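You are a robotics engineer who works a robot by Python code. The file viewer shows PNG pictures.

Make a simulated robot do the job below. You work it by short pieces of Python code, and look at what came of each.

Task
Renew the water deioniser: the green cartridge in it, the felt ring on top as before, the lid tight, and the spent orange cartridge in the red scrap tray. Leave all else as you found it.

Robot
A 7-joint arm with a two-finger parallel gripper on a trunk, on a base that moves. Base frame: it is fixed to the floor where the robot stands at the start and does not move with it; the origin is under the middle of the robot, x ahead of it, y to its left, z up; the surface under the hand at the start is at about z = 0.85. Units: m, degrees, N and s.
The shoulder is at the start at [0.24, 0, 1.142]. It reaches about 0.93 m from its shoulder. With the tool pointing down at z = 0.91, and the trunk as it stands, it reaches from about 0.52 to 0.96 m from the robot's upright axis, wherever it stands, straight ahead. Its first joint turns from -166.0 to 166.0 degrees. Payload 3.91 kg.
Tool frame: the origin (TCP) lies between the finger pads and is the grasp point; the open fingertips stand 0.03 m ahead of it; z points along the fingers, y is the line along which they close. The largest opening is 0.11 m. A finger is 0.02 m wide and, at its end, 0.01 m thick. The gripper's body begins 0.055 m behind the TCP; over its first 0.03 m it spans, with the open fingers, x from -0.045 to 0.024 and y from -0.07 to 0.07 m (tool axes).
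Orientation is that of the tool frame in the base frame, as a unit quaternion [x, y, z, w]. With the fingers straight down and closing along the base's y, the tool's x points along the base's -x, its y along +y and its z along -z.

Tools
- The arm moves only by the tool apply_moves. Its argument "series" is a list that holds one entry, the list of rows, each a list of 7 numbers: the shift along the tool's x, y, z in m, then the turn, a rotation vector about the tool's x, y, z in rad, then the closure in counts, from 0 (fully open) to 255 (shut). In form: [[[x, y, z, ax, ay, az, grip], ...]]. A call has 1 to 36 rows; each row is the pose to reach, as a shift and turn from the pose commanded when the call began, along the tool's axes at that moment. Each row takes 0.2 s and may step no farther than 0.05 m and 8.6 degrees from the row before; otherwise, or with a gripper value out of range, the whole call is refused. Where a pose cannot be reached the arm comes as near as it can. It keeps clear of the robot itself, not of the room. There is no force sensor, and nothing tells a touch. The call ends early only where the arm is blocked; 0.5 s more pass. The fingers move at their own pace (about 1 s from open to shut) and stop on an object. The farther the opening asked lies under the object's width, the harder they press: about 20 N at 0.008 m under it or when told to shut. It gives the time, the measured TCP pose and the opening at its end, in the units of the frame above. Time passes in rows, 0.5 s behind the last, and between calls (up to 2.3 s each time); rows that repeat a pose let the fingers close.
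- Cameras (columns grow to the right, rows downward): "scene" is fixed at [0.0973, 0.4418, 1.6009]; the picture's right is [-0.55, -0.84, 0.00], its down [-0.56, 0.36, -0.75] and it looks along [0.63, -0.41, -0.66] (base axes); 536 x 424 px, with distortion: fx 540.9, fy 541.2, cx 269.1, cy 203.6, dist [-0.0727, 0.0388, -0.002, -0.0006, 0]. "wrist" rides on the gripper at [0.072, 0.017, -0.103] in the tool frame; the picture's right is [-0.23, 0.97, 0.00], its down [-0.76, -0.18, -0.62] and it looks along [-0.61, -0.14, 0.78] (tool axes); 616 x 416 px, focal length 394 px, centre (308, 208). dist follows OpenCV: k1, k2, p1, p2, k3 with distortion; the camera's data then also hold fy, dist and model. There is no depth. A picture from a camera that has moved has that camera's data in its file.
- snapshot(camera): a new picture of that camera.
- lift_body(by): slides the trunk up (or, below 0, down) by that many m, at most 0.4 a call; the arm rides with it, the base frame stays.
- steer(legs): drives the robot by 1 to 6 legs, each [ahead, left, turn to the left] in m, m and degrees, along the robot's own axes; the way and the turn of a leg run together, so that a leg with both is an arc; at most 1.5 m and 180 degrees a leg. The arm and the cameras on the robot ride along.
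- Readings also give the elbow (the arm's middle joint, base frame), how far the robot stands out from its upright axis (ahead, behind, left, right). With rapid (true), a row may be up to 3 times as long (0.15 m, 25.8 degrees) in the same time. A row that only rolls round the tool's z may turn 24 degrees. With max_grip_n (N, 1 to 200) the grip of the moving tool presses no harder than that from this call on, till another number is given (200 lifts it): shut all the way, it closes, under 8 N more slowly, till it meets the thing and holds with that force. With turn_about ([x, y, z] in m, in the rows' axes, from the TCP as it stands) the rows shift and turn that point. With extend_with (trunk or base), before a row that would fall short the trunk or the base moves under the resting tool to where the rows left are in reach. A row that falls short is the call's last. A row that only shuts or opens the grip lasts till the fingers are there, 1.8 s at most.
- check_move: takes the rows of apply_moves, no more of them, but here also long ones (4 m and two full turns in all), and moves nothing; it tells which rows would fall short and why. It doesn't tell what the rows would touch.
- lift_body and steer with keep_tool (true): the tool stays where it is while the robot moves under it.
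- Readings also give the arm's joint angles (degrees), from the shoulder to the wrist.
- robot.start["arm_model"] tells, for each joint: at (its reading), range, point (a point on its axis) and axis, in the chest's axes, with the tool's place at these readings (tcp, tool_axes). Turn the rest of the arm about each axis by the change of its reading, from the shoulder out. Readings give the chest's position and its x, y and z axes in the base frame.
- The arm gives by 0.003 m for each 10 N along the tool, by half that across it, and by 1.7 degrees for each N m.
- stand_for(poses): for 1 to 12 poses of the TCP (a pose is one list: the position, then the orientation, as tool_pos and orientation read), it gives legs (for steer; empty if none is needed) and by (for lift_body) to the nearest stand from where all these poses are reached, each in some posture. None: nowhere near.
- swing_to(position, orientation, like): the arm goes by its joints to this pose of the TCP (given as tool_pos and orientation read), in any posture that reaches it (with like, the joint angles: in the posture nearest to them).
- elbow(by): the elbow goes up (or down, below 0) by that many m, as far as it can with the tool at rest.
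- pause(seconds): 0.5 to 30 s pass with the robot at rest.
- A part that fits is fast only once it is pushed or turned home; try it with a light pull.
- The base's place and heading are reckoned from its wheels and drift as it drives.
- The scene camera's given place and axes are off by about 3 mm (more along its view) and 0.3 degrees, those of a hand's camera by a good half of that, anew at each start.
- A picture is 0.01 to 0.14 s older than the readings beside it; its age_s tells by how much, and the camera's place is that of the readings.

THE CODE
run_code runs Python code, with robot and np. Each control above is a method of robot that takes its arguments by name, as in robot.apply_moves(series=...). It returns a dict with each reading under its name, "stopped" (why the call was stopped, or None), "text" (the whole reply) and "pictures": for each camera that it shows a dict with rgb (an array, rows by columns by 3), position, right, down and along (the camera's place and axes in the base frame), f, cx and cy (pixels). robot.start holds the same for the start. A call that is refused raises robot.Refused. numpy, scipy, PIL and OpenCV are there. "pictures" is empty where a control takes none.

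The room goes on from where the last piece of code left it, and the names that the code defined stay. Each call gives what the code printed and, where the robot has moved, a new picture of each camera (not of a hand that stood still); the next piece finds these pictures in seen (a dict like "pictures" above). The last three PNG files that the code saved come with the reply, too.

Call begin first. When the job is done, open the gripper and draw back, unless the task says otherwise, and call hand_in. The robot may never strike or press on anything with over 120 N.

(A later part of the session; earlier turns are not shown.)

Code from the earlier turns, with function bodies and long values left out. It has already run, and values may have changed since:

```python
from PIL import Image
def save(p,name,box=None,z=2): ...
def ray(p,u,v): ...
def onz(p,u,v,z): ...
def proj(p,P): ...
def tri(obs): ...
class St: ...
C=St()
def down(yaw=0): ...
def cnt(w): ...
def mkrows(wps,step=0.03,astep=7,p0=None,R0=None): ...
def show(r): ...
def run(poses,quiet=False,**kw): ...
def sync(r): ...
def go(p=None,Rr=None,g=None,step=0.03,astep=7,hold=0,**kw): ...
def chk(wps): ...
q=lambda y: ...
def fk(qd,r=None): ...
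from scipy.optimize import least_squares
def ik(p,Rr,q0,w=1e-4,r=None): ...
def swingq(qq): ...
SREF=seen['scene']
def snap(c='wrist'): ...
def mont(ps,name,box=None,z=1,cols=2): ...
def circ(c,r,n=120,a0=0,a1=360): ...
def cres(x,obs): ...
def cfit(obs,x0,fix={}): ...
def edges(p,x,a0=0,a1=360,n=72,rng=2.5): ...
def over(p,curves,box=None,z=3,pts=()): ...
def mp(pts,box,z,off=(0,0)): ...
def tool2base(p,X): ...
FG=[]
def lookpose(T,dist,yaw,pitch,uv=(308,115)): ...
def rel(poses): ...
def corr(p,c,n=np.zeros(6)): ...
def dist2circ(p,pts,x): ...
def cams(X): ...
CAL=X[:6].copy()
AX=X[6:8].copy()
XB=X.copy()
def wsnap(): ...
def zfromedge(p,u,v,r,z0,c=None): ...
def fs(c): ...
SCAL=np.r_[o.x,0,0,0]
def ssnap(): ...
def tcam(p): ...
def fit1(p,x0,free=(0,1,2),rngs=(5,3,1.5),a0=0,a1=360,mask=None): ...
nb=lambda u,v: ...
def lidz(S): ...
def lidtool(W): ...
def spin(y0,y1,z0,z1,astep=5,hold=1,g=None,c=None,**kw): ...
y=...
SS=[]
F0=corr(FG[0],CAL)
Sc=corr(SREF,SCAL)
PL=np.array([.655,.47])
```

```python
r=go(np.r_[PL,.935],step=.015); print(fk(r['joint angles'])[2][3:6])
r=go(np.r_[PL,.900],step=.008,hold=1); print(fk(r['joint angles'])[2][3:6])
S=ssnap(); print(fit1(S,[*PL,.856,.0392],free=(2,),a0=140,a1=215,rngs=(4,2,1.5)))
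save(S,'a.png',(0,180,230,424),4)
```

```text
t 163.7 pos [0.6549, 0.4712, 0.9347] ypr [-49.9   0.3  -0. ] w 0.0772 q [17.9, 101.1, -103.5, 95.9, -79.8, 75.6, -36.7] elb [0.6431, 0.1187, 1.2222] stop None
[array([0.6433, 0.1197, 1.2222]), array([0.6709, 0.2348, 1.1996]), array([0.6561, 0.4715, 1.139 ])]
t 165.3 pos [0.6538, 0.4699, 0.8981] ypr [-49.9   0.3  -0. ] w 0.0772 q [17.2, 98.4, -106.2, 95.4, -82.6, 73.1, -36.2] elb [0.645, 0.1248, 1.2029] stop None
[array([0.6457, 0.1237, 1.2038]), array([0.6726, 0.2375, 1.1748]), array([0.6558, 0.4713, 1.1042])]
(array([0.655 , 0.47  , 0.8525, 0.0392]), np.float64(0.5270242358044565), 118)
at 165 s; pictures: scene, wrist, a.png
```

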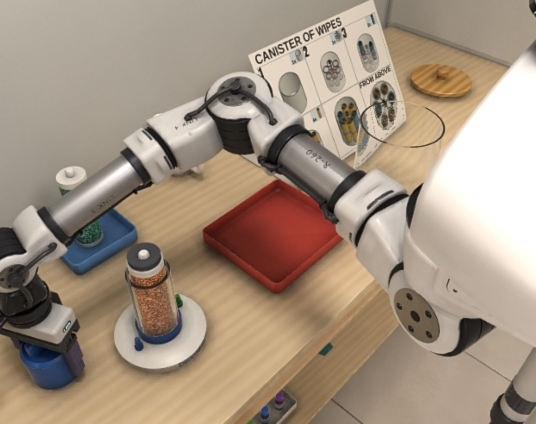

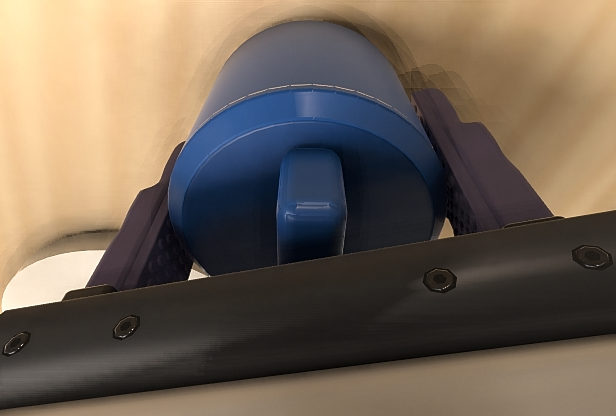

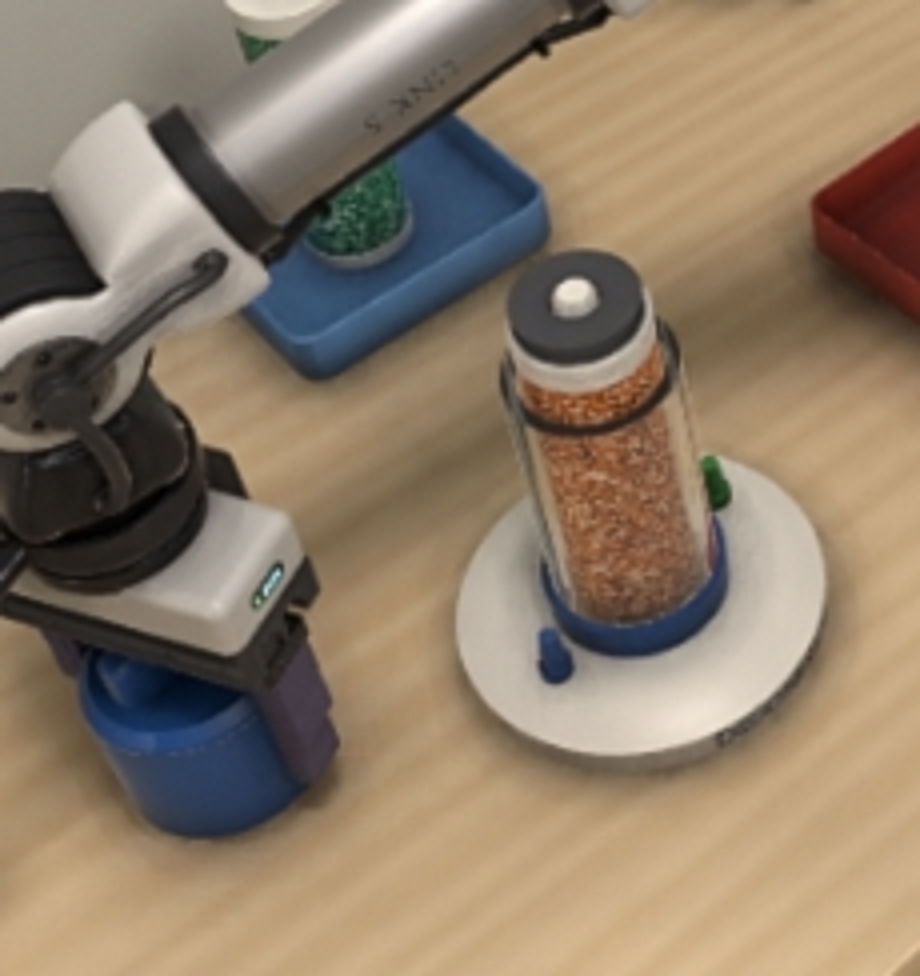

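```python
for z in(.897,.8945,.893):
    go(np.r_[PL,z],hold=1); S=ssnap(); print(fit1(S,[*PL,.852,.0392],free=(2,),a0=140,a1=215,rngs=(3,2,1.5))[0],lidtool(snap()))
go(g=0,hold=4); print(lidtool(snap())); LIDPOSE=(C.p.copy(),C.R)
go(np.r_[PL,.96],step=.015,quiet=True)
go(np.r_[PL,1.13],quiet=True)
RV=[]
for yaw,pitch,dist in((-130,0,.21),(-90,-30,.2),(-40,0,.21),(50,0,.21),(-20,25,.22)):
    p,Q=lookpose([*AX,1.035],dist,yaw,pitch,(308,140)); print(p)
```

```text
t 165.9 pos [0.6533, 0.4699, 0.8955] ypr [-49.9   0.4   0. ] w 0.0772 q [17.3, 98.2, -106.4, 95.5, -82.9, 72.9, -36.1] elb [0.6452, 0.1231, 1.2022] stop None
[0.655  0.47   0.849  0.0392] [-0.0006 -0.0001 -0.0171]
t 166.5 pos [0.6539, 0.4687, 0.895] ypr [-49.9   0.4   0. ] w 0.0772 q [17.2, 98.0, -106.6, 95.4, -83.0, 72.8, -36.1] elb [0.6456, 0.123, 1.2029] stop None
[0.655  0.47   0.8472 0.0392] [-0.0006 -0.     -0.0171]
t 167.0 pos [0.6538, 0.4688, 0.8947] ypr [-49.9   0.2  -0.1] w 0.0772 q [17.2, 98.0, -106.7, 95.4, -83.1, 72.7, -36.0] elb [0.6437, 0.1243, 1.1978] stop None
[0.655  0.47   0.8464 0.0392] [-0.0006 -0.0001 -0.0171]
t 168.6 pos [0.6555, 0.4695, 0.8912] ypr [-49.9   0.2  -0.1] w 0.11 q [17.1, 98.0, -106.8, 95.4, -83.2, 72.7, -36.0] elb [0.6437, 0.1243, 1.1978] stop None
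[-0.0009 -0.0003 -0.0183]
[0.6483 0.3201 1.1152]
[0.6313 0.3581 1.0858]
[0.6098 0.3248 1.1152]
[0.6052 0.2863 1.1152]
[0.6376 0.3064 1.129 ]
at 172 s; pictures: scene, wrist
```

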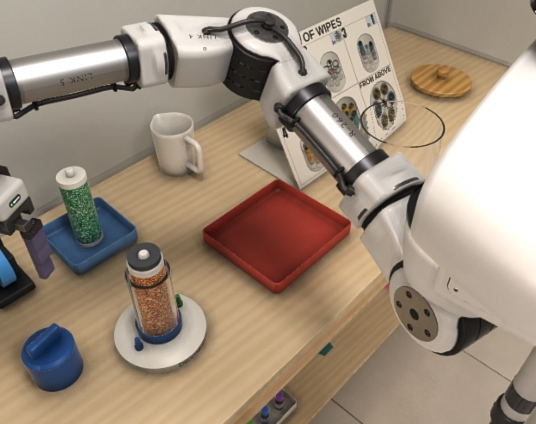

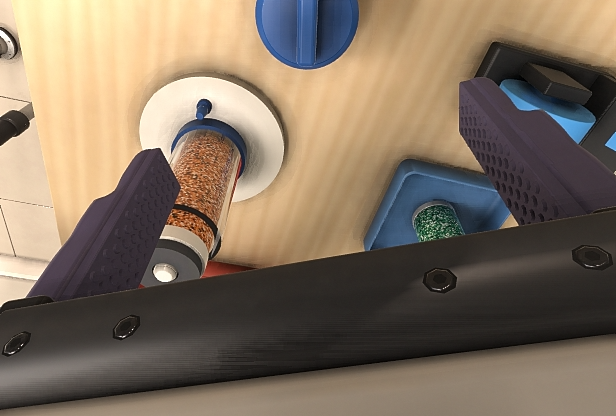

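```python
for yaw,pitch,dist in((-90,-35,.215),(-130,0,.21),(-40,0,.21),(50,0,.21),(-20,25,.22)):
    p,Q=lookpose([*AX,1.035],dist,yaw,pitch,(308,140)); r=go(p,Q,astep=8,hold=2); RV.append(wsnap())
    if r['stopped']: break
mont(RV,'a.png',(228,40,388,210),3.2,cols=3)
```

```text
t 173.7 pos [0.6333, 0.3771, 1.089] ypr [-89.9  -0.2 -35.1] w 0.11 q [13.7, 118.9, -104.5, 93.5, -61.0, 110.8, 0.2] elb [0.6025, 0.1439, 1.3264] stop None
t 175.8 pos [0.6485, 0.3195, 1.1142] ypr [-129.9   -0.2   -0.1] w 0.11 q [45.0, 109.5, -78.2, 112.4, -67.6, 92.9, 38.1] elb [0.6042, -0.0412, 1.2865] stop None
t 178.7 pos [0.6095, 0.3263, 1.1155] ypr [-40.    0.3  -0.1] w 0.11 q [42.6, 103.4, -72.7, 117.4, -69.7, 98.8, -43.4] elb [0.6176, -0.0271, 1.2535] stop None
t 181.7 pos [0.6057, 0.2863, 1.1145] ypr [50.1  0.   0.1] w 0.11 q [49.7, 103.3, -71.0, 122.3, -68.4, 98.2, -135.4] elb [0.6003, -0.0679, 1.2561] stop None
t 184.2 pos [0.6382, 0.3073, 1.1283] ypr [-21.7  23.8   9. ] w 0.11 q [48.9, 107.6, -80.7, 104.0, -45.4, 91.7, -83.2] elb [0.597, -0.0638, 1.2769] stop None
at 184 s; pictures: scene, wrist, a.png
```

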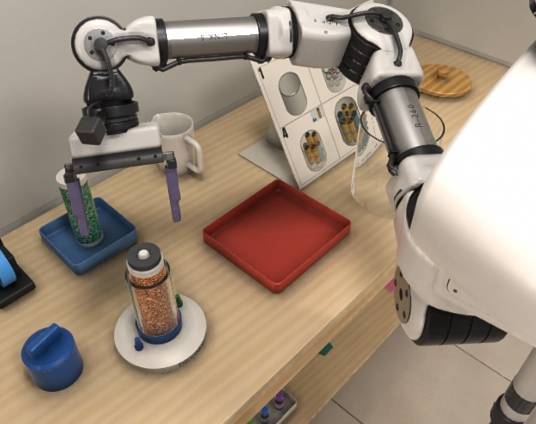

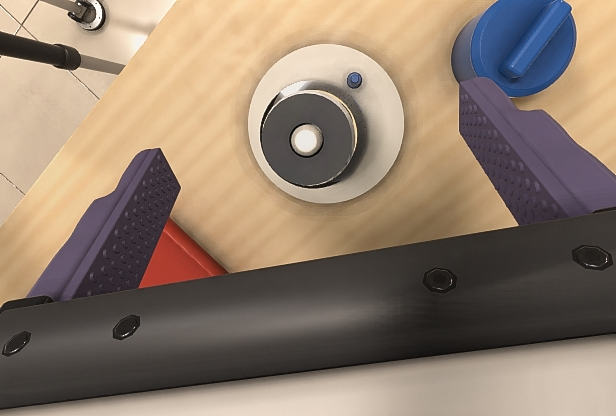

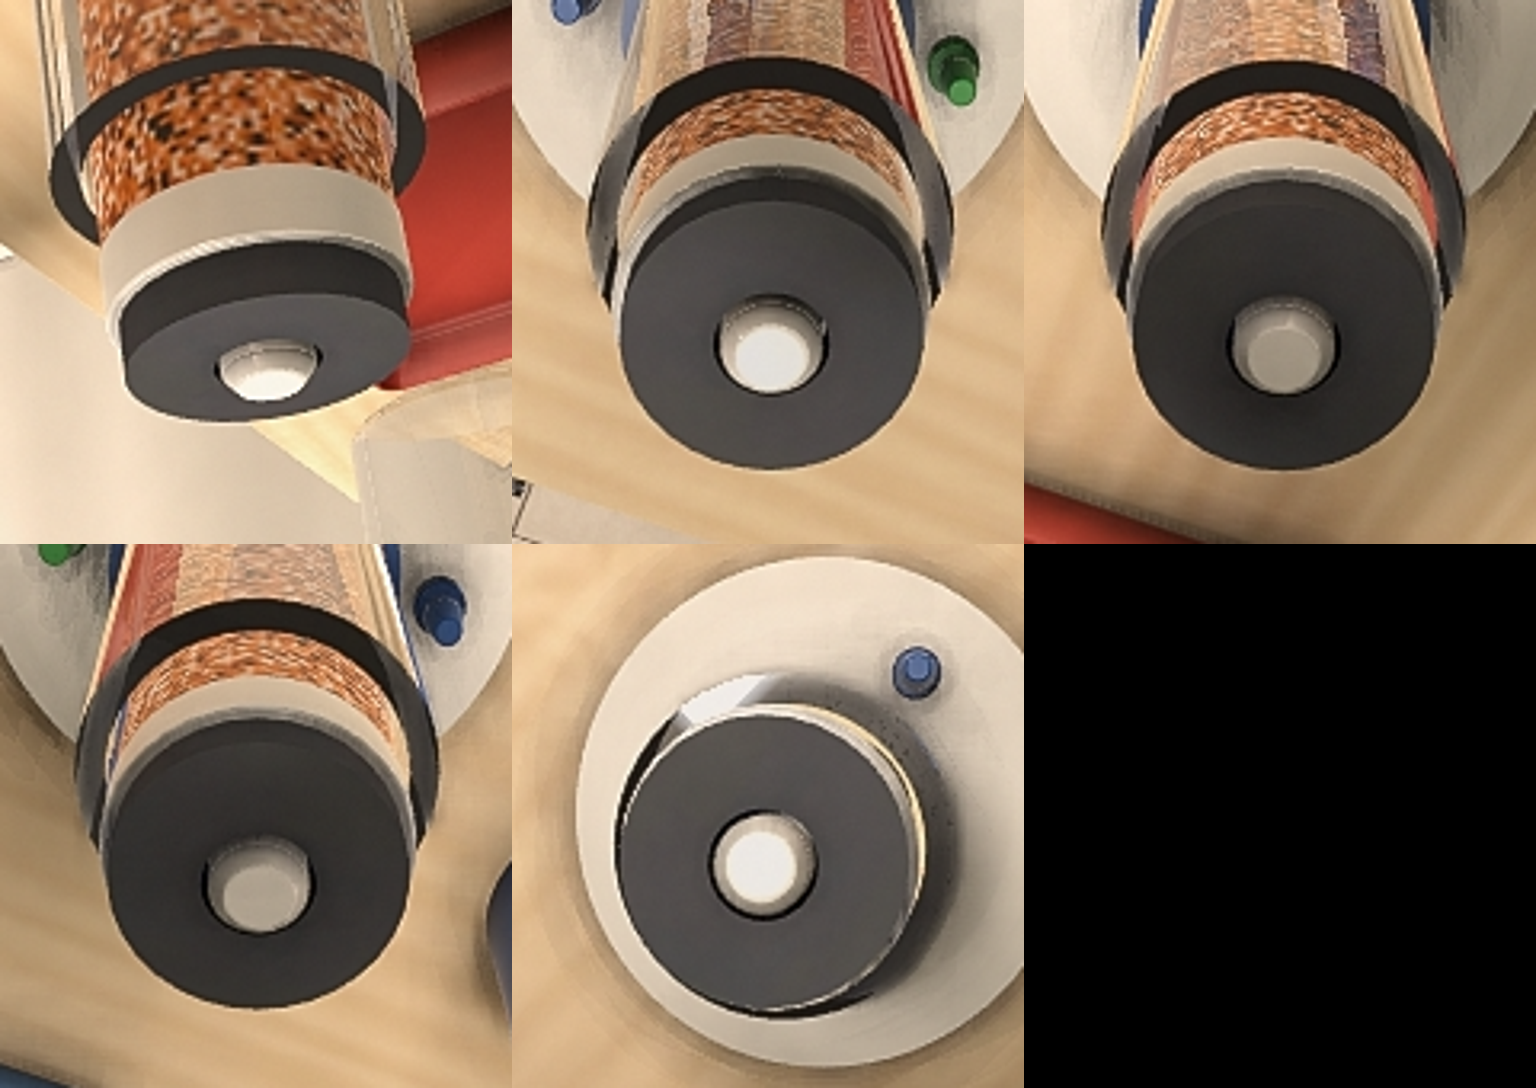

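```python
b3=(228,40)
def M(i,pts,b=b3,z=3.2,w=512,h=544,cols=3): return mp(pts,b,z,(w*(i%cols),h*(i//cols)))
def mfit(obs,x0,fix={}):
    x0=np.array(x0,float);free=[i for i in range(4) if i not in fix]
    for i in fix: x0[i]=fix[i]
    def f(y):
        x=x0.copy();x[free]=y;return np.concatenate([dist2circ(p,pts,x) for p,pts in obs if len(pts)])
    o=least_squares(f,x0[free],loss='soft_l1',f_scale=.7,x_scale=1e-3);x0[free]=o.x
    return x0,np.sqrt(np.mean(o.fun**2)).round(2)
ringtop=[(RV[0],M(0,[(126,380),(411,335),(280,294),(200,421),(190,318)])),(RV[1],M(1,[(620,335),(924,335),(770,470),(772,201)])),(RV[2],M(2,[(1132,340),(1436,340),(1283,470)])),(RV[3],M(3,[(104,875),(411,875),(257,1008)])),(RV[4],M(4,[(620,862),(908,862),(765,714),(765,1009)]))]
xr,e=mfit(ringtop,[*AX,1.035,.025]);print('ringtop',xr,e)
print('ringbot',mfit([(RV[0],M(0,[(280,240),(180,263),(370,252)]))],xr,{0:xr[0],1:xr[1],3:xr[3]}))
hole=[(RV[0],M(0,[(214,372),(323,355)])),(RV[1],M(1,[(714,340),(829,340),(772,294)])),(RV[2],M(2,[(1227,343),(1341,343)])),(RV[3],M(3,[(201,885),(316,885)])),(RV[4],M(4,[(708,865),(818,865),(763,921),(763,810)]))]
print('hole',mfit(hole,[*xr[:3],.009],{2:xr[2]}))
tip=[(RV[0],M(0,[(274,387)])[0]),(RV[1],M(1,[(771,358)])[0]),(RV[2],M(2,[(1283,362)])[0]),(RV[3],M(3,[(260,901)])[0]),(RV[4],M(4,[(762,866)])[0])]
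xt=tri([(p,*uv) for p,uv in tip]);print('tip',xt)
rim=[(RV[0],M(0,[(49,180),(426,135),(240,44),(130,72),(350,57)])),(RV[1],M(1,[(587,230),(954,225),(770,56)])),(RV[2],M(2,[(1101,230),(1467,230),(1283,59)])),(RV[3],M(3,[(74,775),(440,770),(255,598)])),(RV[4],M(4,[(780,1020),(780,675)]))]
xh,e=mfit(rim,[*AX,1.0,.033]);print('rim',xh,e)
capb=[(RV[0],M(0,[(100,262),(255,163),(402,215),(160,186),(340,173)])),(RV[1],M(1,[(770,134),(670,170),(870,170)])),(RV[2],M(2,[(1283,138)])),(RV[3],M(3,[(257,675)]))]
xc,e=mfit(capb,[*AX,1.01,.026]);print('capbot',xc,e)
cs=[circ(xr[:3],xr[3]),circ(xr[:3]-[0,0,.01],xr[3]),circ(xh[:3],xh[3]),circ(xc[:3],xc[3])]
mont([over(v,cs,(228,40,388,210),3.2) for v in RV],'a.png',cols=3)
```

```text
ringtop [0.6259 0.3047 1.0436 0.0239] 1.17
ringbot (array([0.6259, 0.3047, 1.0348, 0.0239]), np.float64(0.35))
hole (array([0.6258, 0.3049, 1.0436, 0.0092]), np.float64(1.01))
tip (array([0.626 , 0.3051, 1.0478]), [array([-1.5001, -0.3906]), array([-0.2746,  2.0596]), array([ 0.8809, -0.5324]), array([-0.5895, -0.2983]), array([1.3722, 1.9001])])
rim [0.6258 0.305  1.0069 0.033 ] 0.83
capbot [0.6264 0.305  1.0229 0.0262] 0.88
at 184 s; pictures: a.png
```

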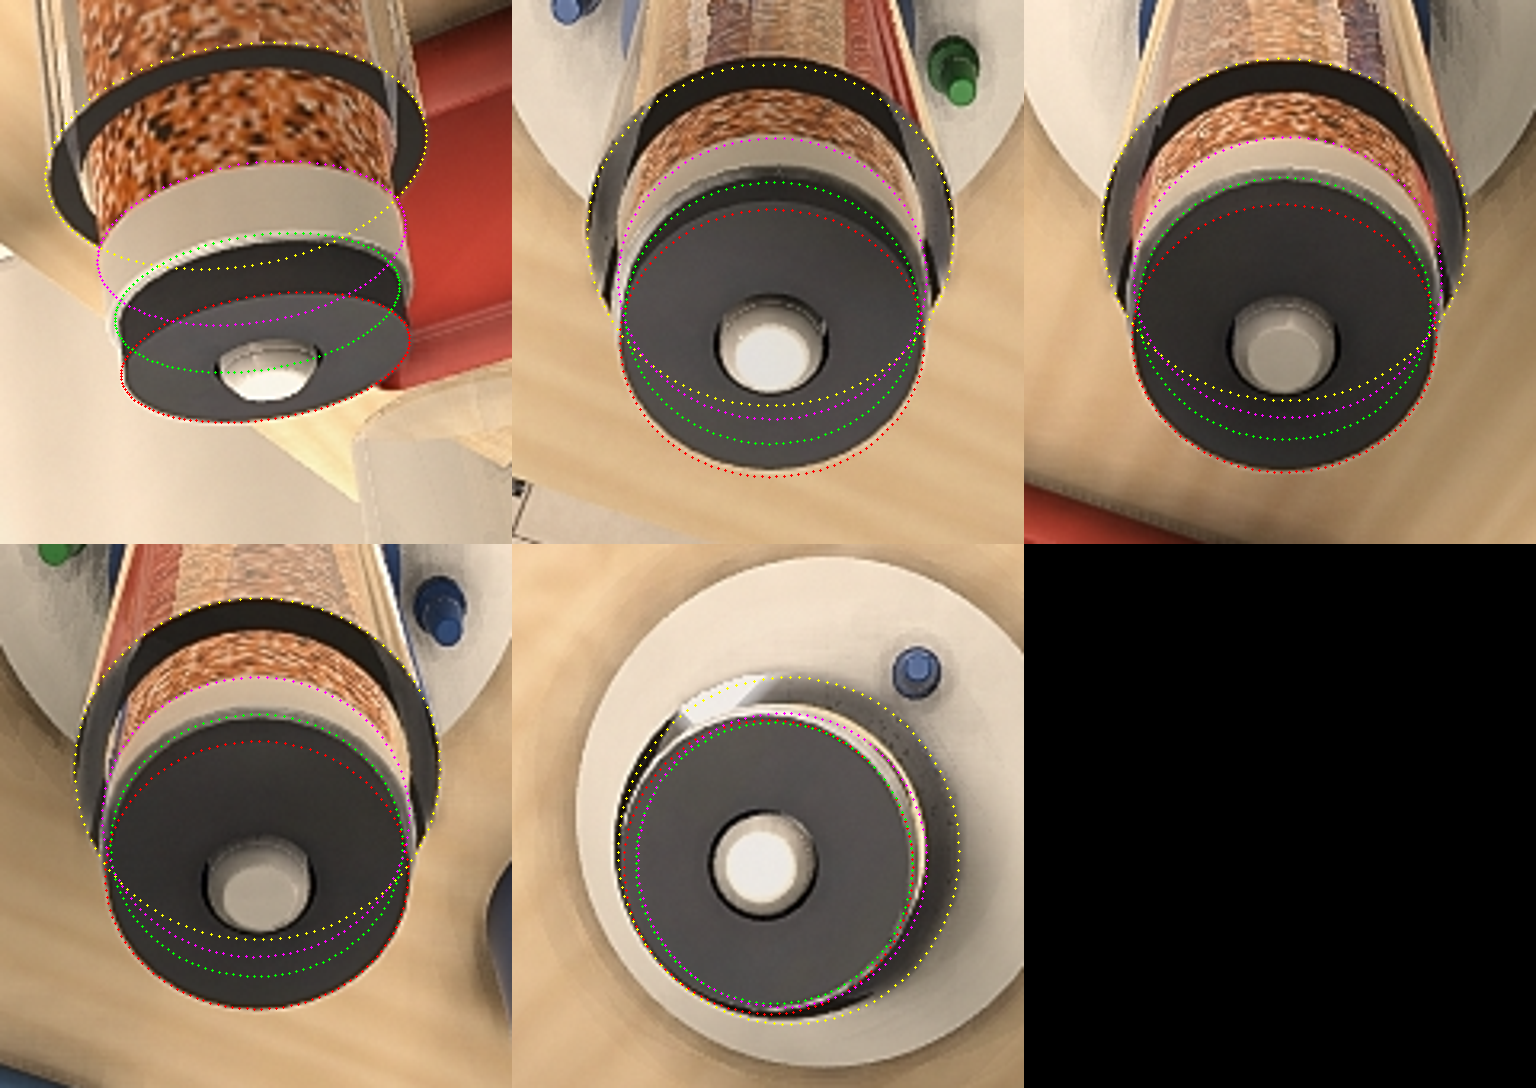

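```python
S=ssnap();print('base now',fit1(S,[*AX,XB[10],XB[11]],free=(0,1),a0=60,a1=290,rngs=(2,1.5)),'base ref',fit1(Sc,[*AX,XB[10],XB[11]],free=(0,1),a0=60,a1=290,rngs=(2,1.5)))
AX2=np.array([.626,.3048])
go(np.r_[AX2,1.12],down(30),g=cnt(.075),astep=8)
go(np.r_[AX2,1.078],step=.01,hold=2)
W=snap();p=tcam(W)
x,e,n=fit1(p,[0,0,1.078-1.0436,.0239],a0=70,a1=290,rngs=(6,3,1.5));print(x,e,n)
print(fit1(corr(W,CAL),[*AX2,1.0436,.0239],a0=30-110,a1=30+110,rngs=(6,3,1.5)))
Image.fromarray(over(p,[circ(x[:3],x[3])],(170,20,450,260),4)).save('a.png')
```

```text
base now (array([0.6271, 0.3043, 0.8626, 0.0756]), np.float64(0.09302887139991495), 120) base ref (array([0.6274, 0.3037, 0.8626, 0.0756]), np.float64(0.0948604585977812), 120)
t 186.0 pos [0.6264, 0.3043, 1.1188] ypr [30.  -0.  -0.1] w 0.0747 q [47.5, 108.1, -74.6, 117.0, -66.9, 94.9, -118.9] elb [0.6001, -0.0536, 1.2807] stop None
t 187.4 pos [0.6248, 0.3058, 1.0779] ypr [29.9  0.1 -0.3] w 0.0747 q [47.5, 105.4, -79.0, 119.7, -71.1, 91.8, -117.6] elb [0.6068, -0.0554, 1.2619] stop None
[-0.0013 -0.0022  0.0346  0.0239] 0.10036152511731126 117
(array([0.6268, 0.3026, 1.043 , 0.0239]), np.float64(0.10165774034449336), 118)
at 187 s; pictures: scene, wrist, a.png
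```

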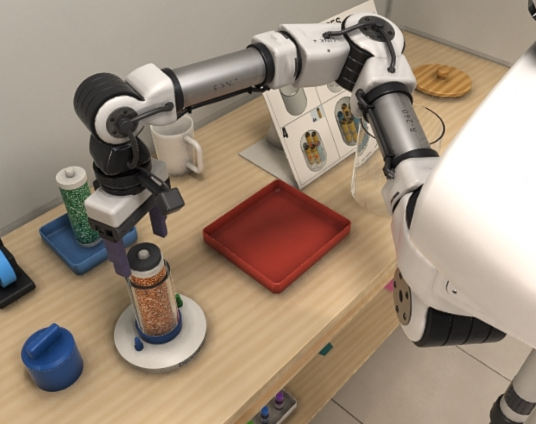

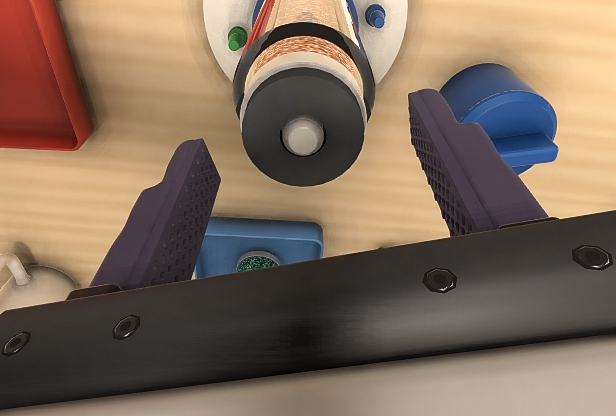

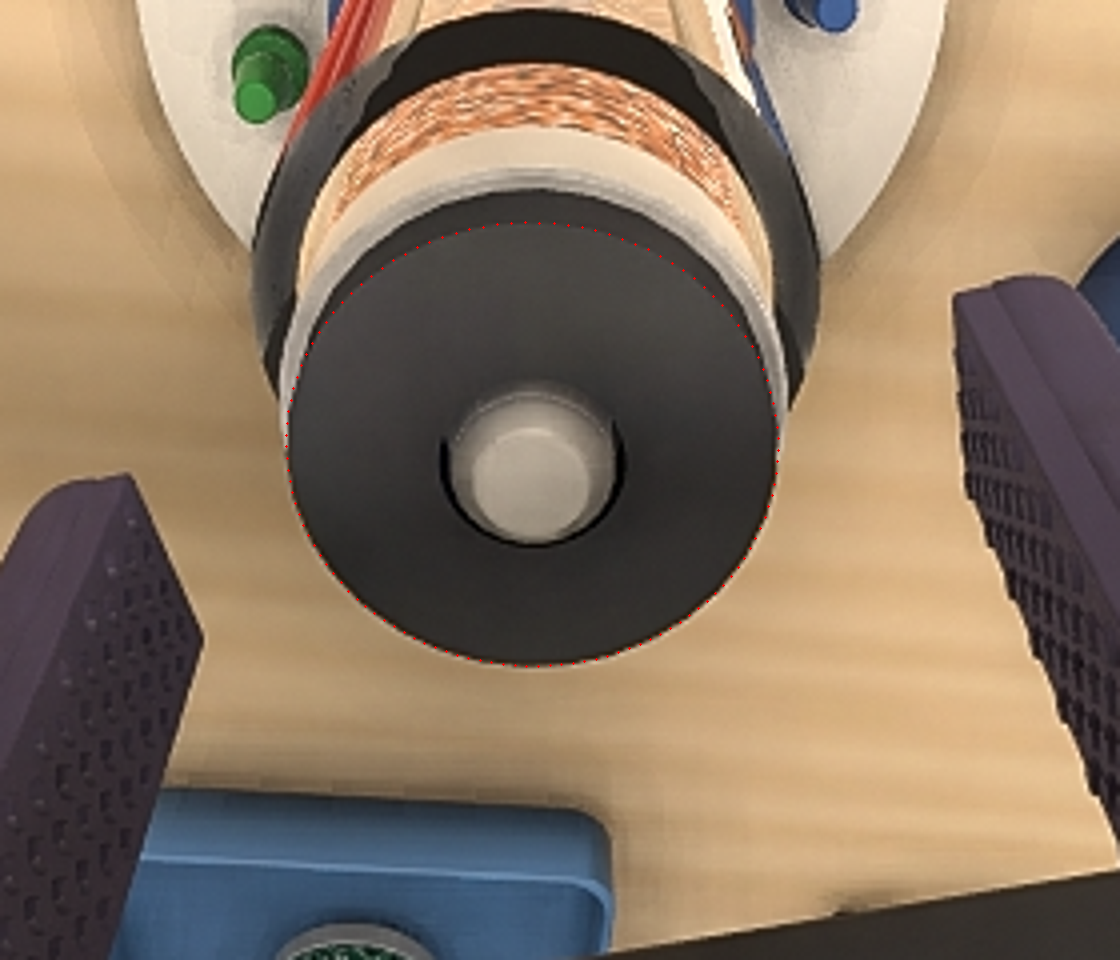

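```python
def ringtool(x0,show_=None):
    p=tcam(snap());x,e,n=fit1(p,[*x0[:3],.0239],a0=70,a1=290,rngs=(6,3,1.5))
    if show_: Image.fromarray(over(p,[circ(x[:3],x[3])],(170,20,450,260),4)).save(show_)
    print('ring in tool',x[:3],round(e,2),n);return x[:3]
def tmove(d,**kw): return go(C.p+C.R.apply(d),**kw)
x=x[:3]
tgt=np.array([0,0,.0228])
tmove(x-[0,0,.027],step=.004,hold=2);x=ringtool([0,0,.027])
tmove(x-tgt,step=.003,hold=2);x=ringtool(tgt,'a.png')
```

```text
t 188.5 pos [0.6269, 0.3042, 1.0701] ypr [29.9 -0.  -0.1] w 0.0747 q [47.6, 104.8, -79.9, 119.9, -72.1, 91.3, -117.9] elb [0.609, -0.0555, 1.2584] stop None
ring in tool [0.0002 0.0002 0.0262] 0.1 119
t 189.4 pos [0.6285, 0.3042, 1.0664] ypr [29.9  0.1 -0.3] w 0.0747 q [47.6, 104.6, -80.3, 120.1, -72.5, 91.0, -117.8] elb [0.6096, -0.0585, 1.2551] stop None
ring in tool [0.0001 0.0002 0.0235] 0.11 118
at 189 s; pictures: scene, wrist, a.png
```

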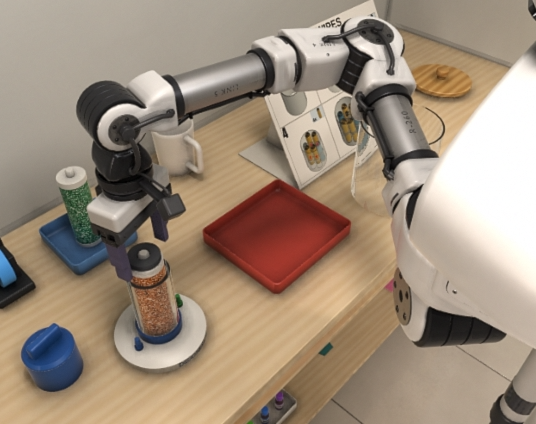

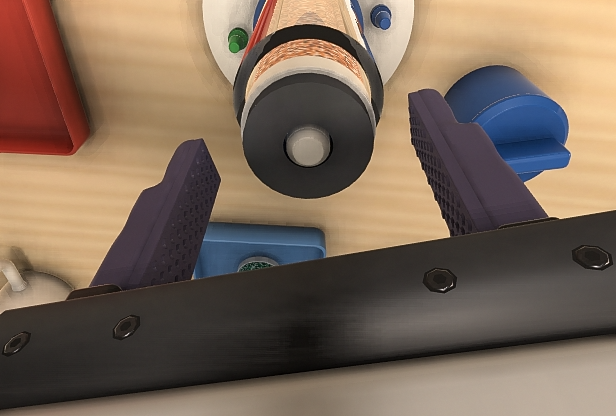

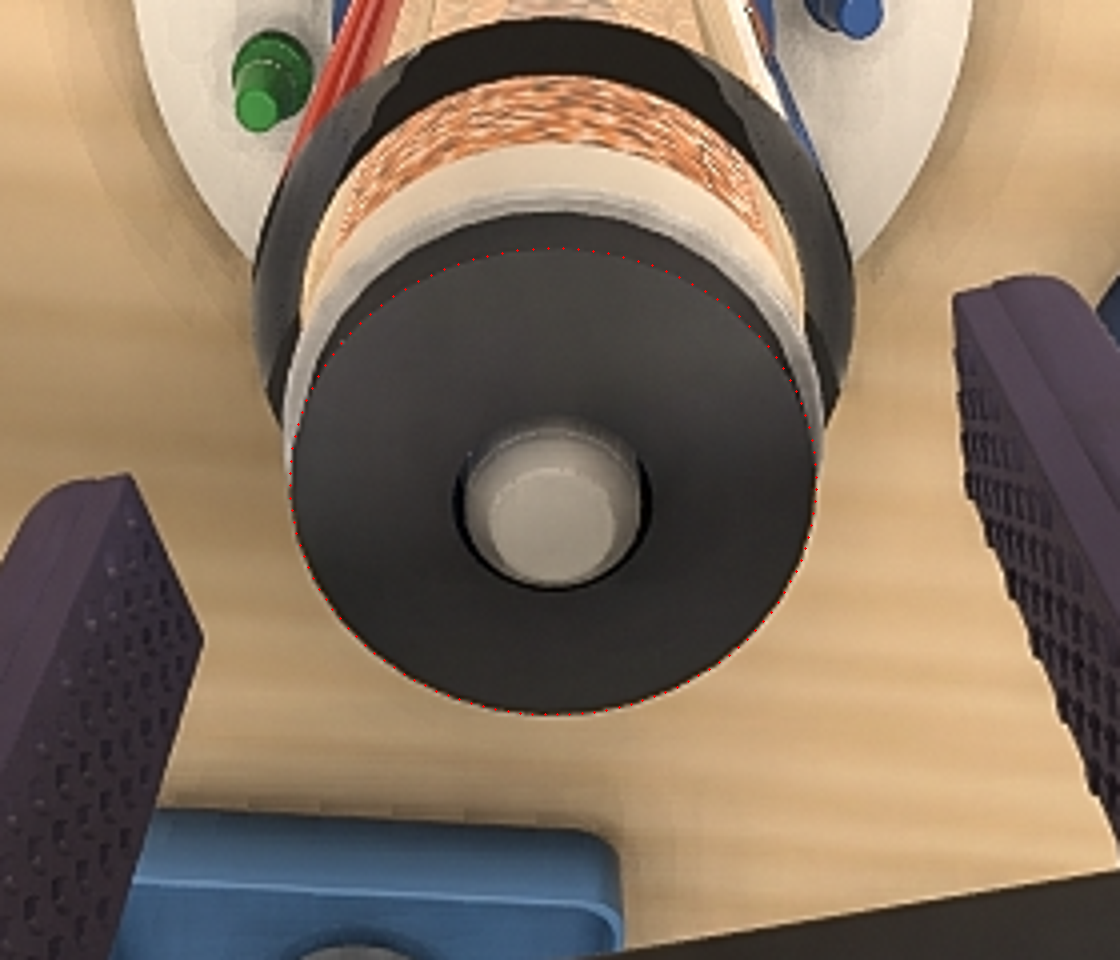

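```python
go(g=cnt(.057),hold=2,quiet=True)
r=go(g=255,hold=8,max_grip_n=7)
x=ringtool(x,'a.png')
save(snap('scene'),'b.png',(90,200,230,390),5)
```

```text
t 193.4 pos [0.6285, 0.3042, 1.0665] ypr [29.9  0.1 -0.3] w 0.0475 q [47.6, 104.5, -80.3, 120.1, -72.5, 91.0, -117.8] elb [0.6096, -0.0585, 1.2551] stop None
ring in tool [ 0.0002 -0.0002  0.0227] 0.12 113
at 193 s; pictures: scene, wrist, a.png, b.png
```

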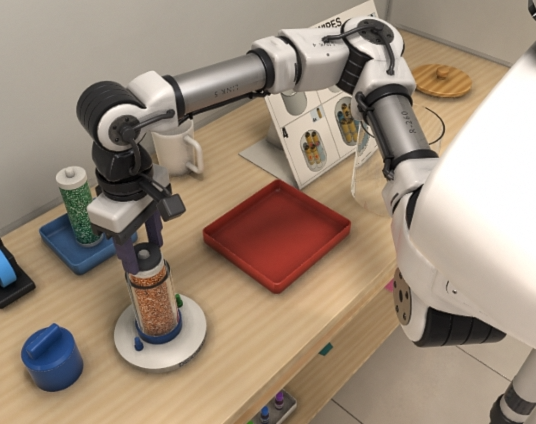

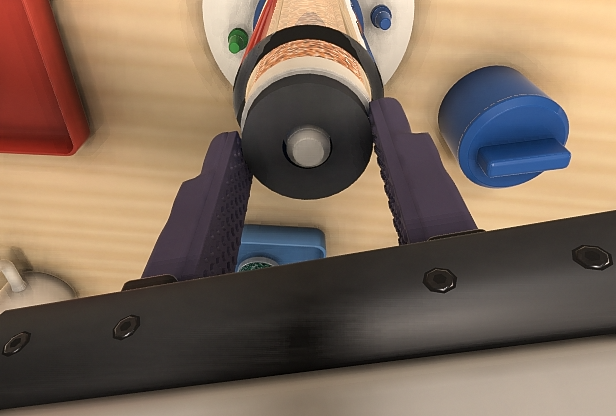

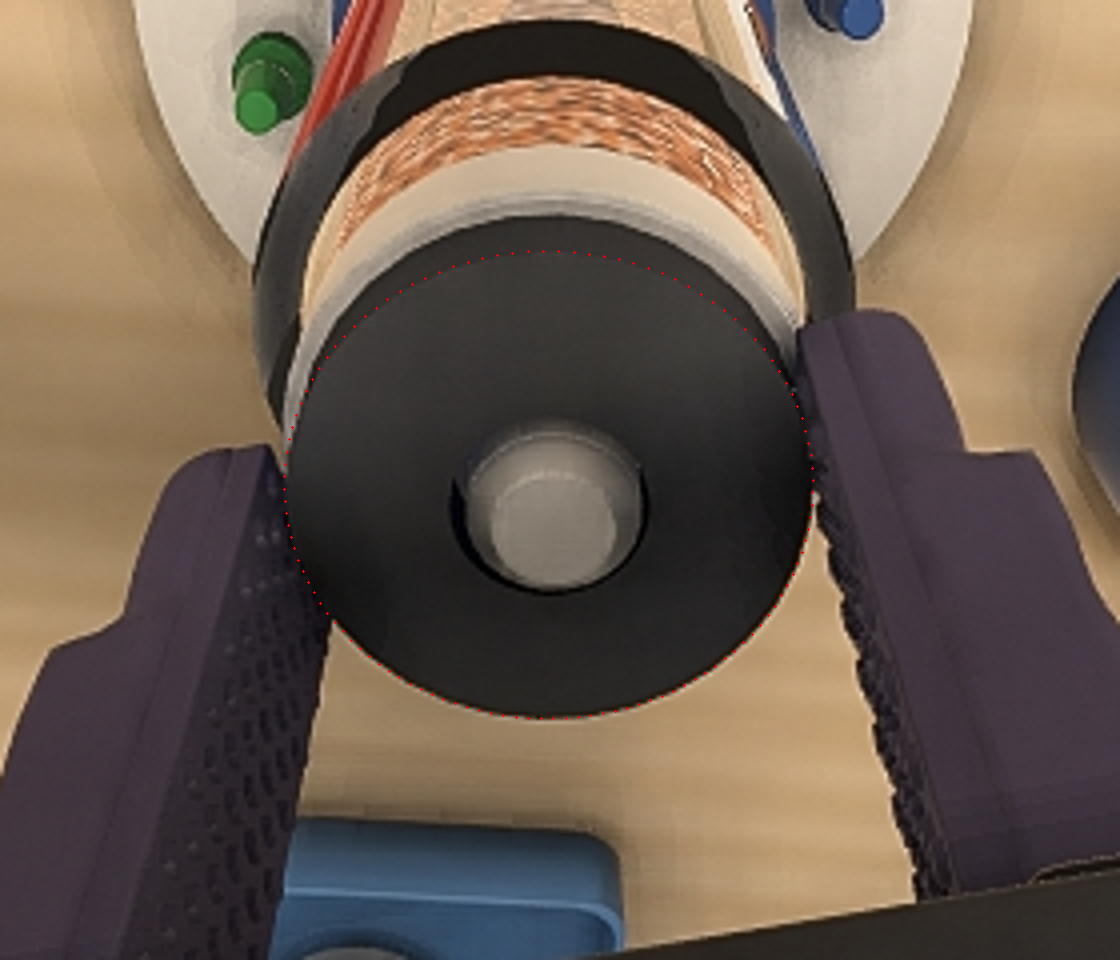

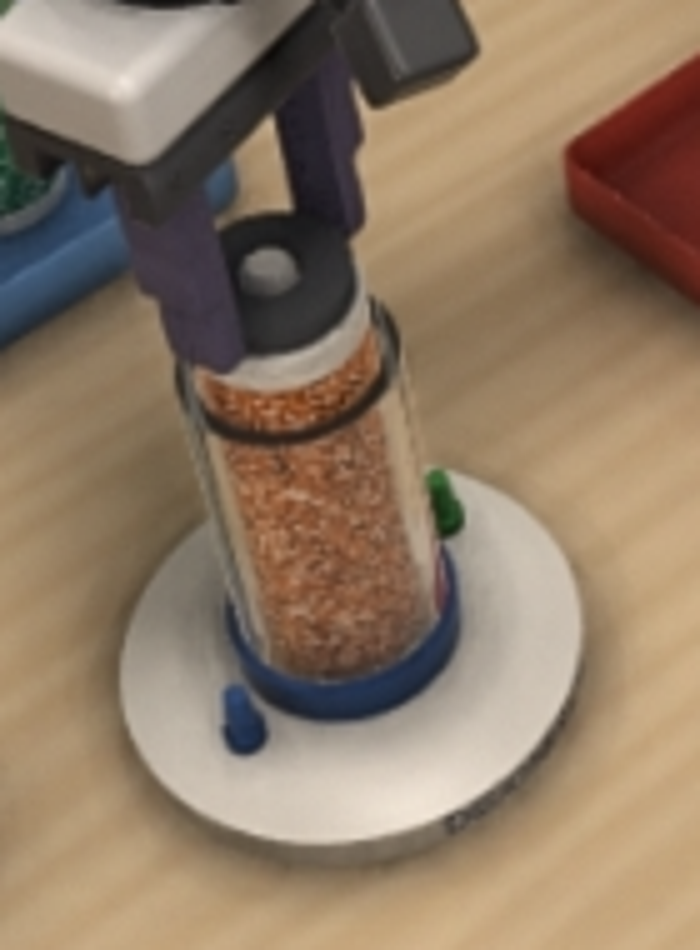

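```python
RINGPICK=C.p.copy();print(RINGPICK)
go(C.p+[0,0,.02],step=.003,hold=1);x=ringtool(x)
S1_=snap('scene')
go(C.p+[0,0,.025],step=.01,quiet=True)
RP=np.array([.765,.225])
go(np.r_[RP,1.11],down(40),step=.02)
go(np.r_[RP,.92],step=.02,hold=1);x=ringtool(x)
mont([S1_,snap('scene')],'a.png',(60,100,300,390),3)
```

```text
[0.6279 0.3037 1.067 ]
t 195.3 pos [0.6286, 0.3045, 1.0869] ypr [29.9 -0.  -0.1] w 0.0475 q [47.5, 105.8, -78.1, 118.7, -70.4, 92.7, -118.3] elb [0.6063, -0.0535, 1.2645] stop None
ring in tool [ 0.0003 -0.0001  0.0226] 0.14 110
t 198.7 pos [0.7651, 0.2242, 1.1095] ypr [39.9 -0.1  0. ] w 0.0475 q [52.8, 102.8, -78.3, 99.1, -75.4, 99.2, -153.0] elb [0.5944, -0.0892, 1.2471] stop None
t 201.3 pos [0.7629, 0.2264, 0.9192] ypr [39.9  0.3  0. ] w 0.0475 q [53.5, 89.6, -94.9, 104.1, -91.5, 85.4, -151.0] elb [0.603, -0.0949, 1.1537] stop None
ring in tool [ 0.0004 -0.0002  0.0225] 0.16 117
at 201 s; pictures: scene, wrist, a.png
```

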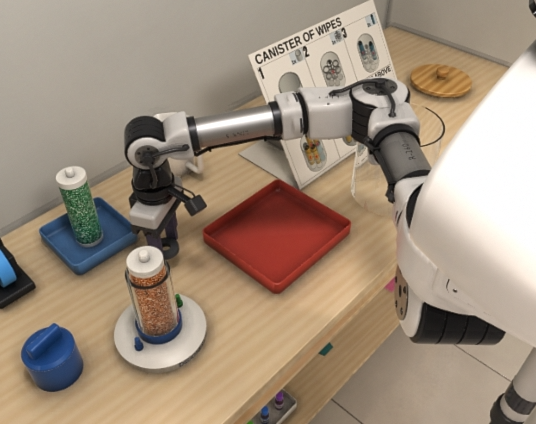

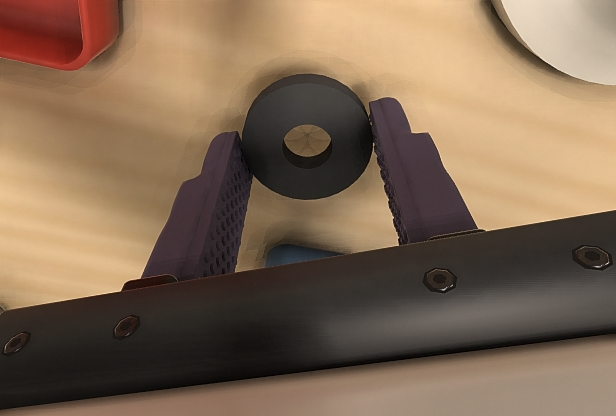

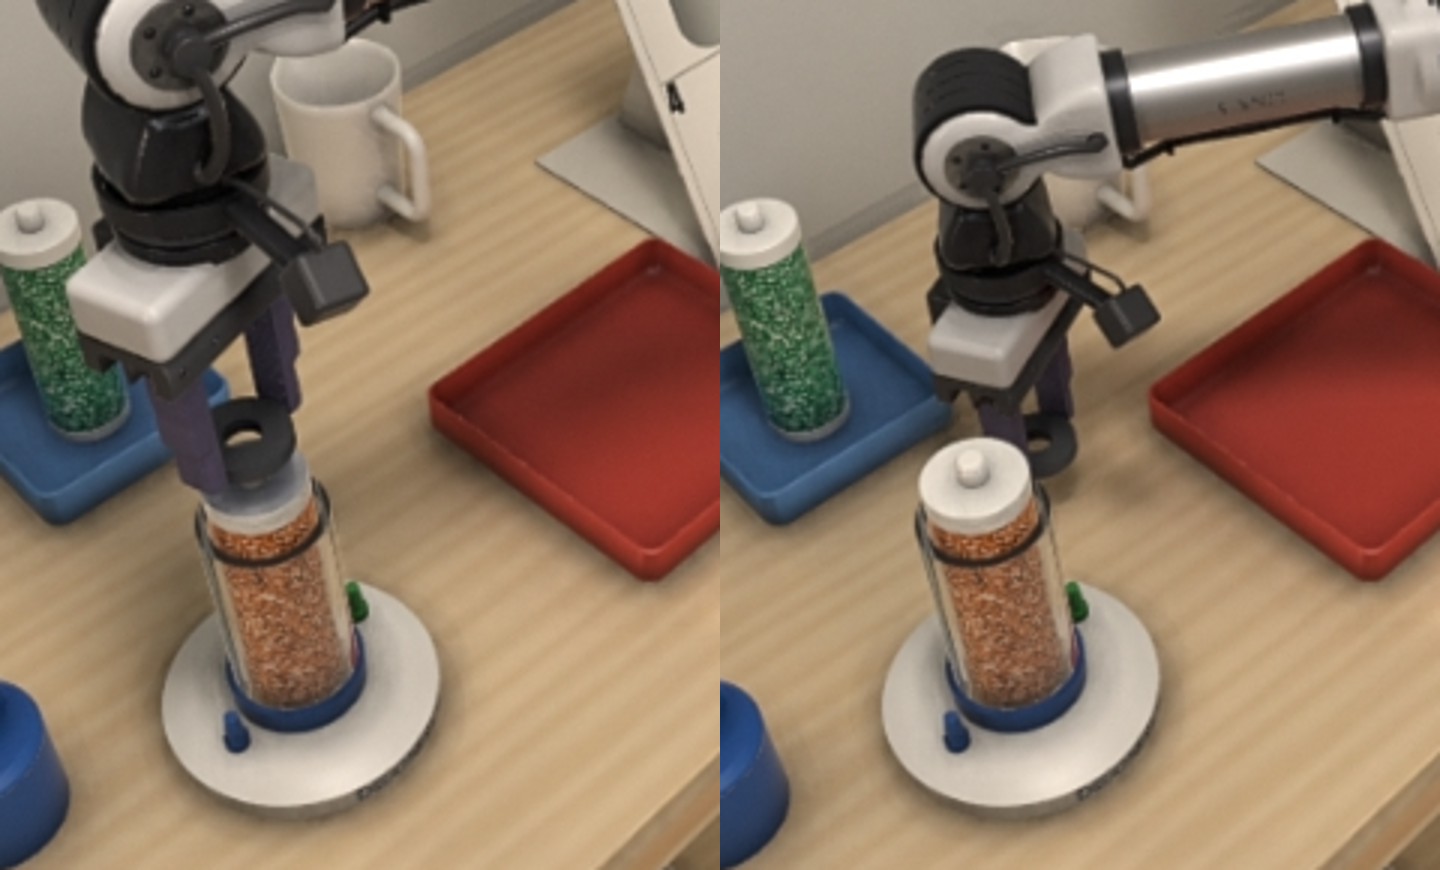

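```python
go(np.r_[RP,.888],step=.008,hold=1,quiet=True)
go(np.r_[RP,.8818],step=.003,hold=2);x=ringtool(x)
go(g=cnt(.07),hold=4);x=ringtool(x,'a.png');RINGPOSE=(C.p.copy(),C.R)
go(np.r_[RP,.92],step=.01,quiet=True)
go(np.r_[RP,1.13],quiet=True)
go(np.r_[RINGPICK[:2],1.13],down(30),g=cnt(.08),quiet=True)
go(np.r_[RINGPICK[:2],1.075],step=.015,hold=2)
WO=snap();p=tcam(WO)
xc,e,n=fit1(p,[0,0,.04,.026],a0=90,a1=270,rngs=(5,3,1.5));print(xc,e,n)
Image.fromarray(over(p,[circ(xc[:3],xc[3])],(170,0,450,240),4)).save('b.png')
```

```text
t 203.7 pos [0.7645, 0.2253, 0.8821] ypr [39.9  0.1 -0. ] w 0.0475 q [53.1, 87.1, -98.4, 103.0, -94.7, 82.6, -151.4] elb [0.6012, -0.0951, 1.1391] stop None
ring in tool [ 0.0003 -0.0001  0.0226] 0.12 118
t 205.3 pos [0.7645, 0.2245, 0.8812] ypr [39.9  0.1 -0. ] w 0.0696 q [53.1, 87.0, -98.5, 103.0, -94.8, 82.5, -151.3] elb [0.6012, -0.0951, 1.1391] stop None
ring in tool [ 0.0002 -0.0001  0.0217] 0.12 118
t 211.7 pos [0.6291, 0.3049, 1.0756] ypr [30.   0.   0.1] w 0.0795 q [47.8, 105.6, -79.9, 119.7, -71.4, 90.7, -118.5] elb [0.6055, -0.0555, 1.2642] stop None
[ 0.0001 -0.0002  0.0416  0.026 ] 0.10028884662302844 120
at 212 s; pictures: scene, wrist, a.png, b.png
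```

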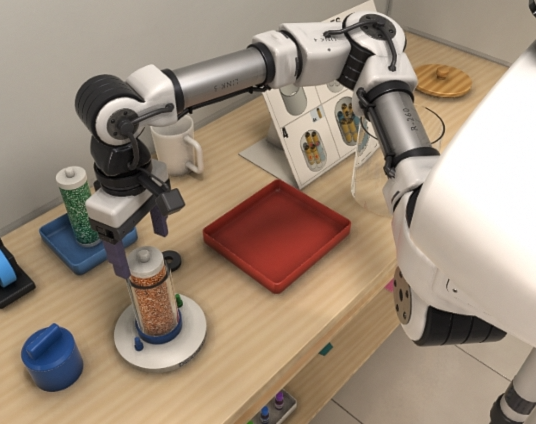

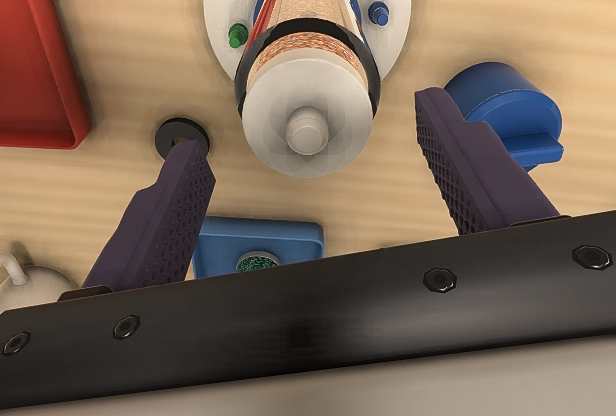

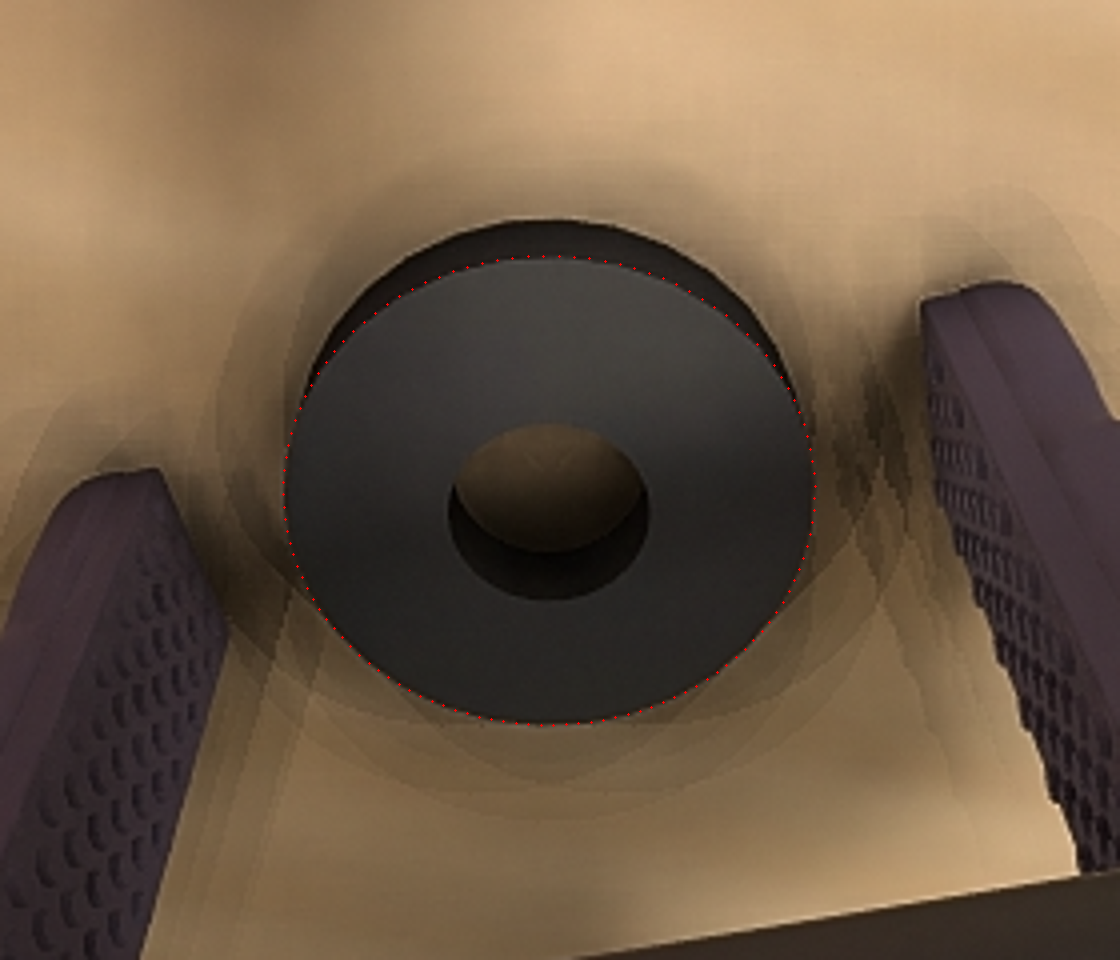

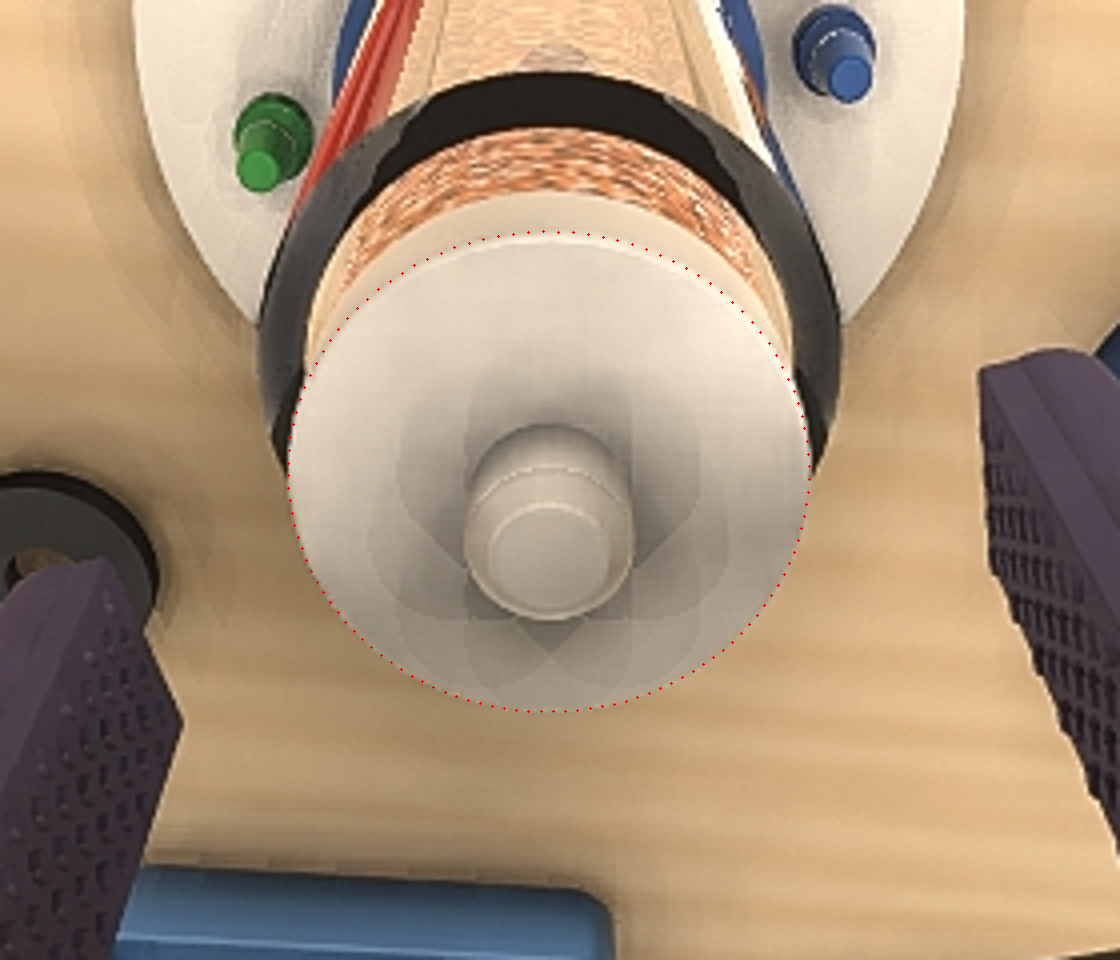

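```python
def captool(x0,show_=None):
    p=tcam(snap());x,e,n=fit1(p,[*x0[:3],.026],a0=90,a1=270,rngs=(6,3,1.5))
    if show_: Image.fromarray(over(p,[circ(x[:3],x[3])],(170,20,450,260),4)).save(show_)
    print('cap in tool',x[:3],round(e,2),n);return x[:3]
CX=RINGPICK[:2].copy()
go(np.r_[CX,1.0425],step=.008,hold=2);x=captool([0,0,.009])
go(g=cnt(.06),hold=2,quiet=True)
go(g=255,hold=5,max_grip_n=200);x=captool(x,'a.png');OLDGRIP=(C.p.copy(),x.copy());WOG=snap();SOG=snap('scene')
go(np.r_[CX,1.06],step=.003,hold=1);x=captool(x)
mont([SOG,snap('scene')],'b.png',(80,140,230,390),4)
```

```text
t 213.3 pos [0.6264, 0.3046, 1.0425] ypr [30.   0.   0.1] w 0.0795 q [47.6, 103.6, -83.5, 121.4, -75.0, 88.3, -117.6] elb [0.6074, -0.0574, 1.2487] stop None
cap in tool [-0.0006 -0.0006  0.0101] 0.1 120
t 217.8 pos [0.6265, 0.3046, 1.0423] ypr [30.   0.1  0.2] w 0.0511 q [47.6, 103.6, -83.5, 121.4, -75.0, 88.3, -117.6] elb [0.6074, -0.0574, 1.2487] stop None
cap in tool [-0.0001 -0.0002  0.0094] 0.09 117
t 219.3 pos [0.6281, 0.3051, 1.0606] ypr [30.   0.1  0.1] w 0.0511 q [47.6, 104.6, -81.6, 120.2, -73.1, 89.7, -118.2] elb [0.6108, -0.0555, 1.254] stop None
cap in tool [-0.0006 -0.0003  0.0098] 0.19 118
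at 219 s; pictures: scene, wrist, a.png, b.png
```

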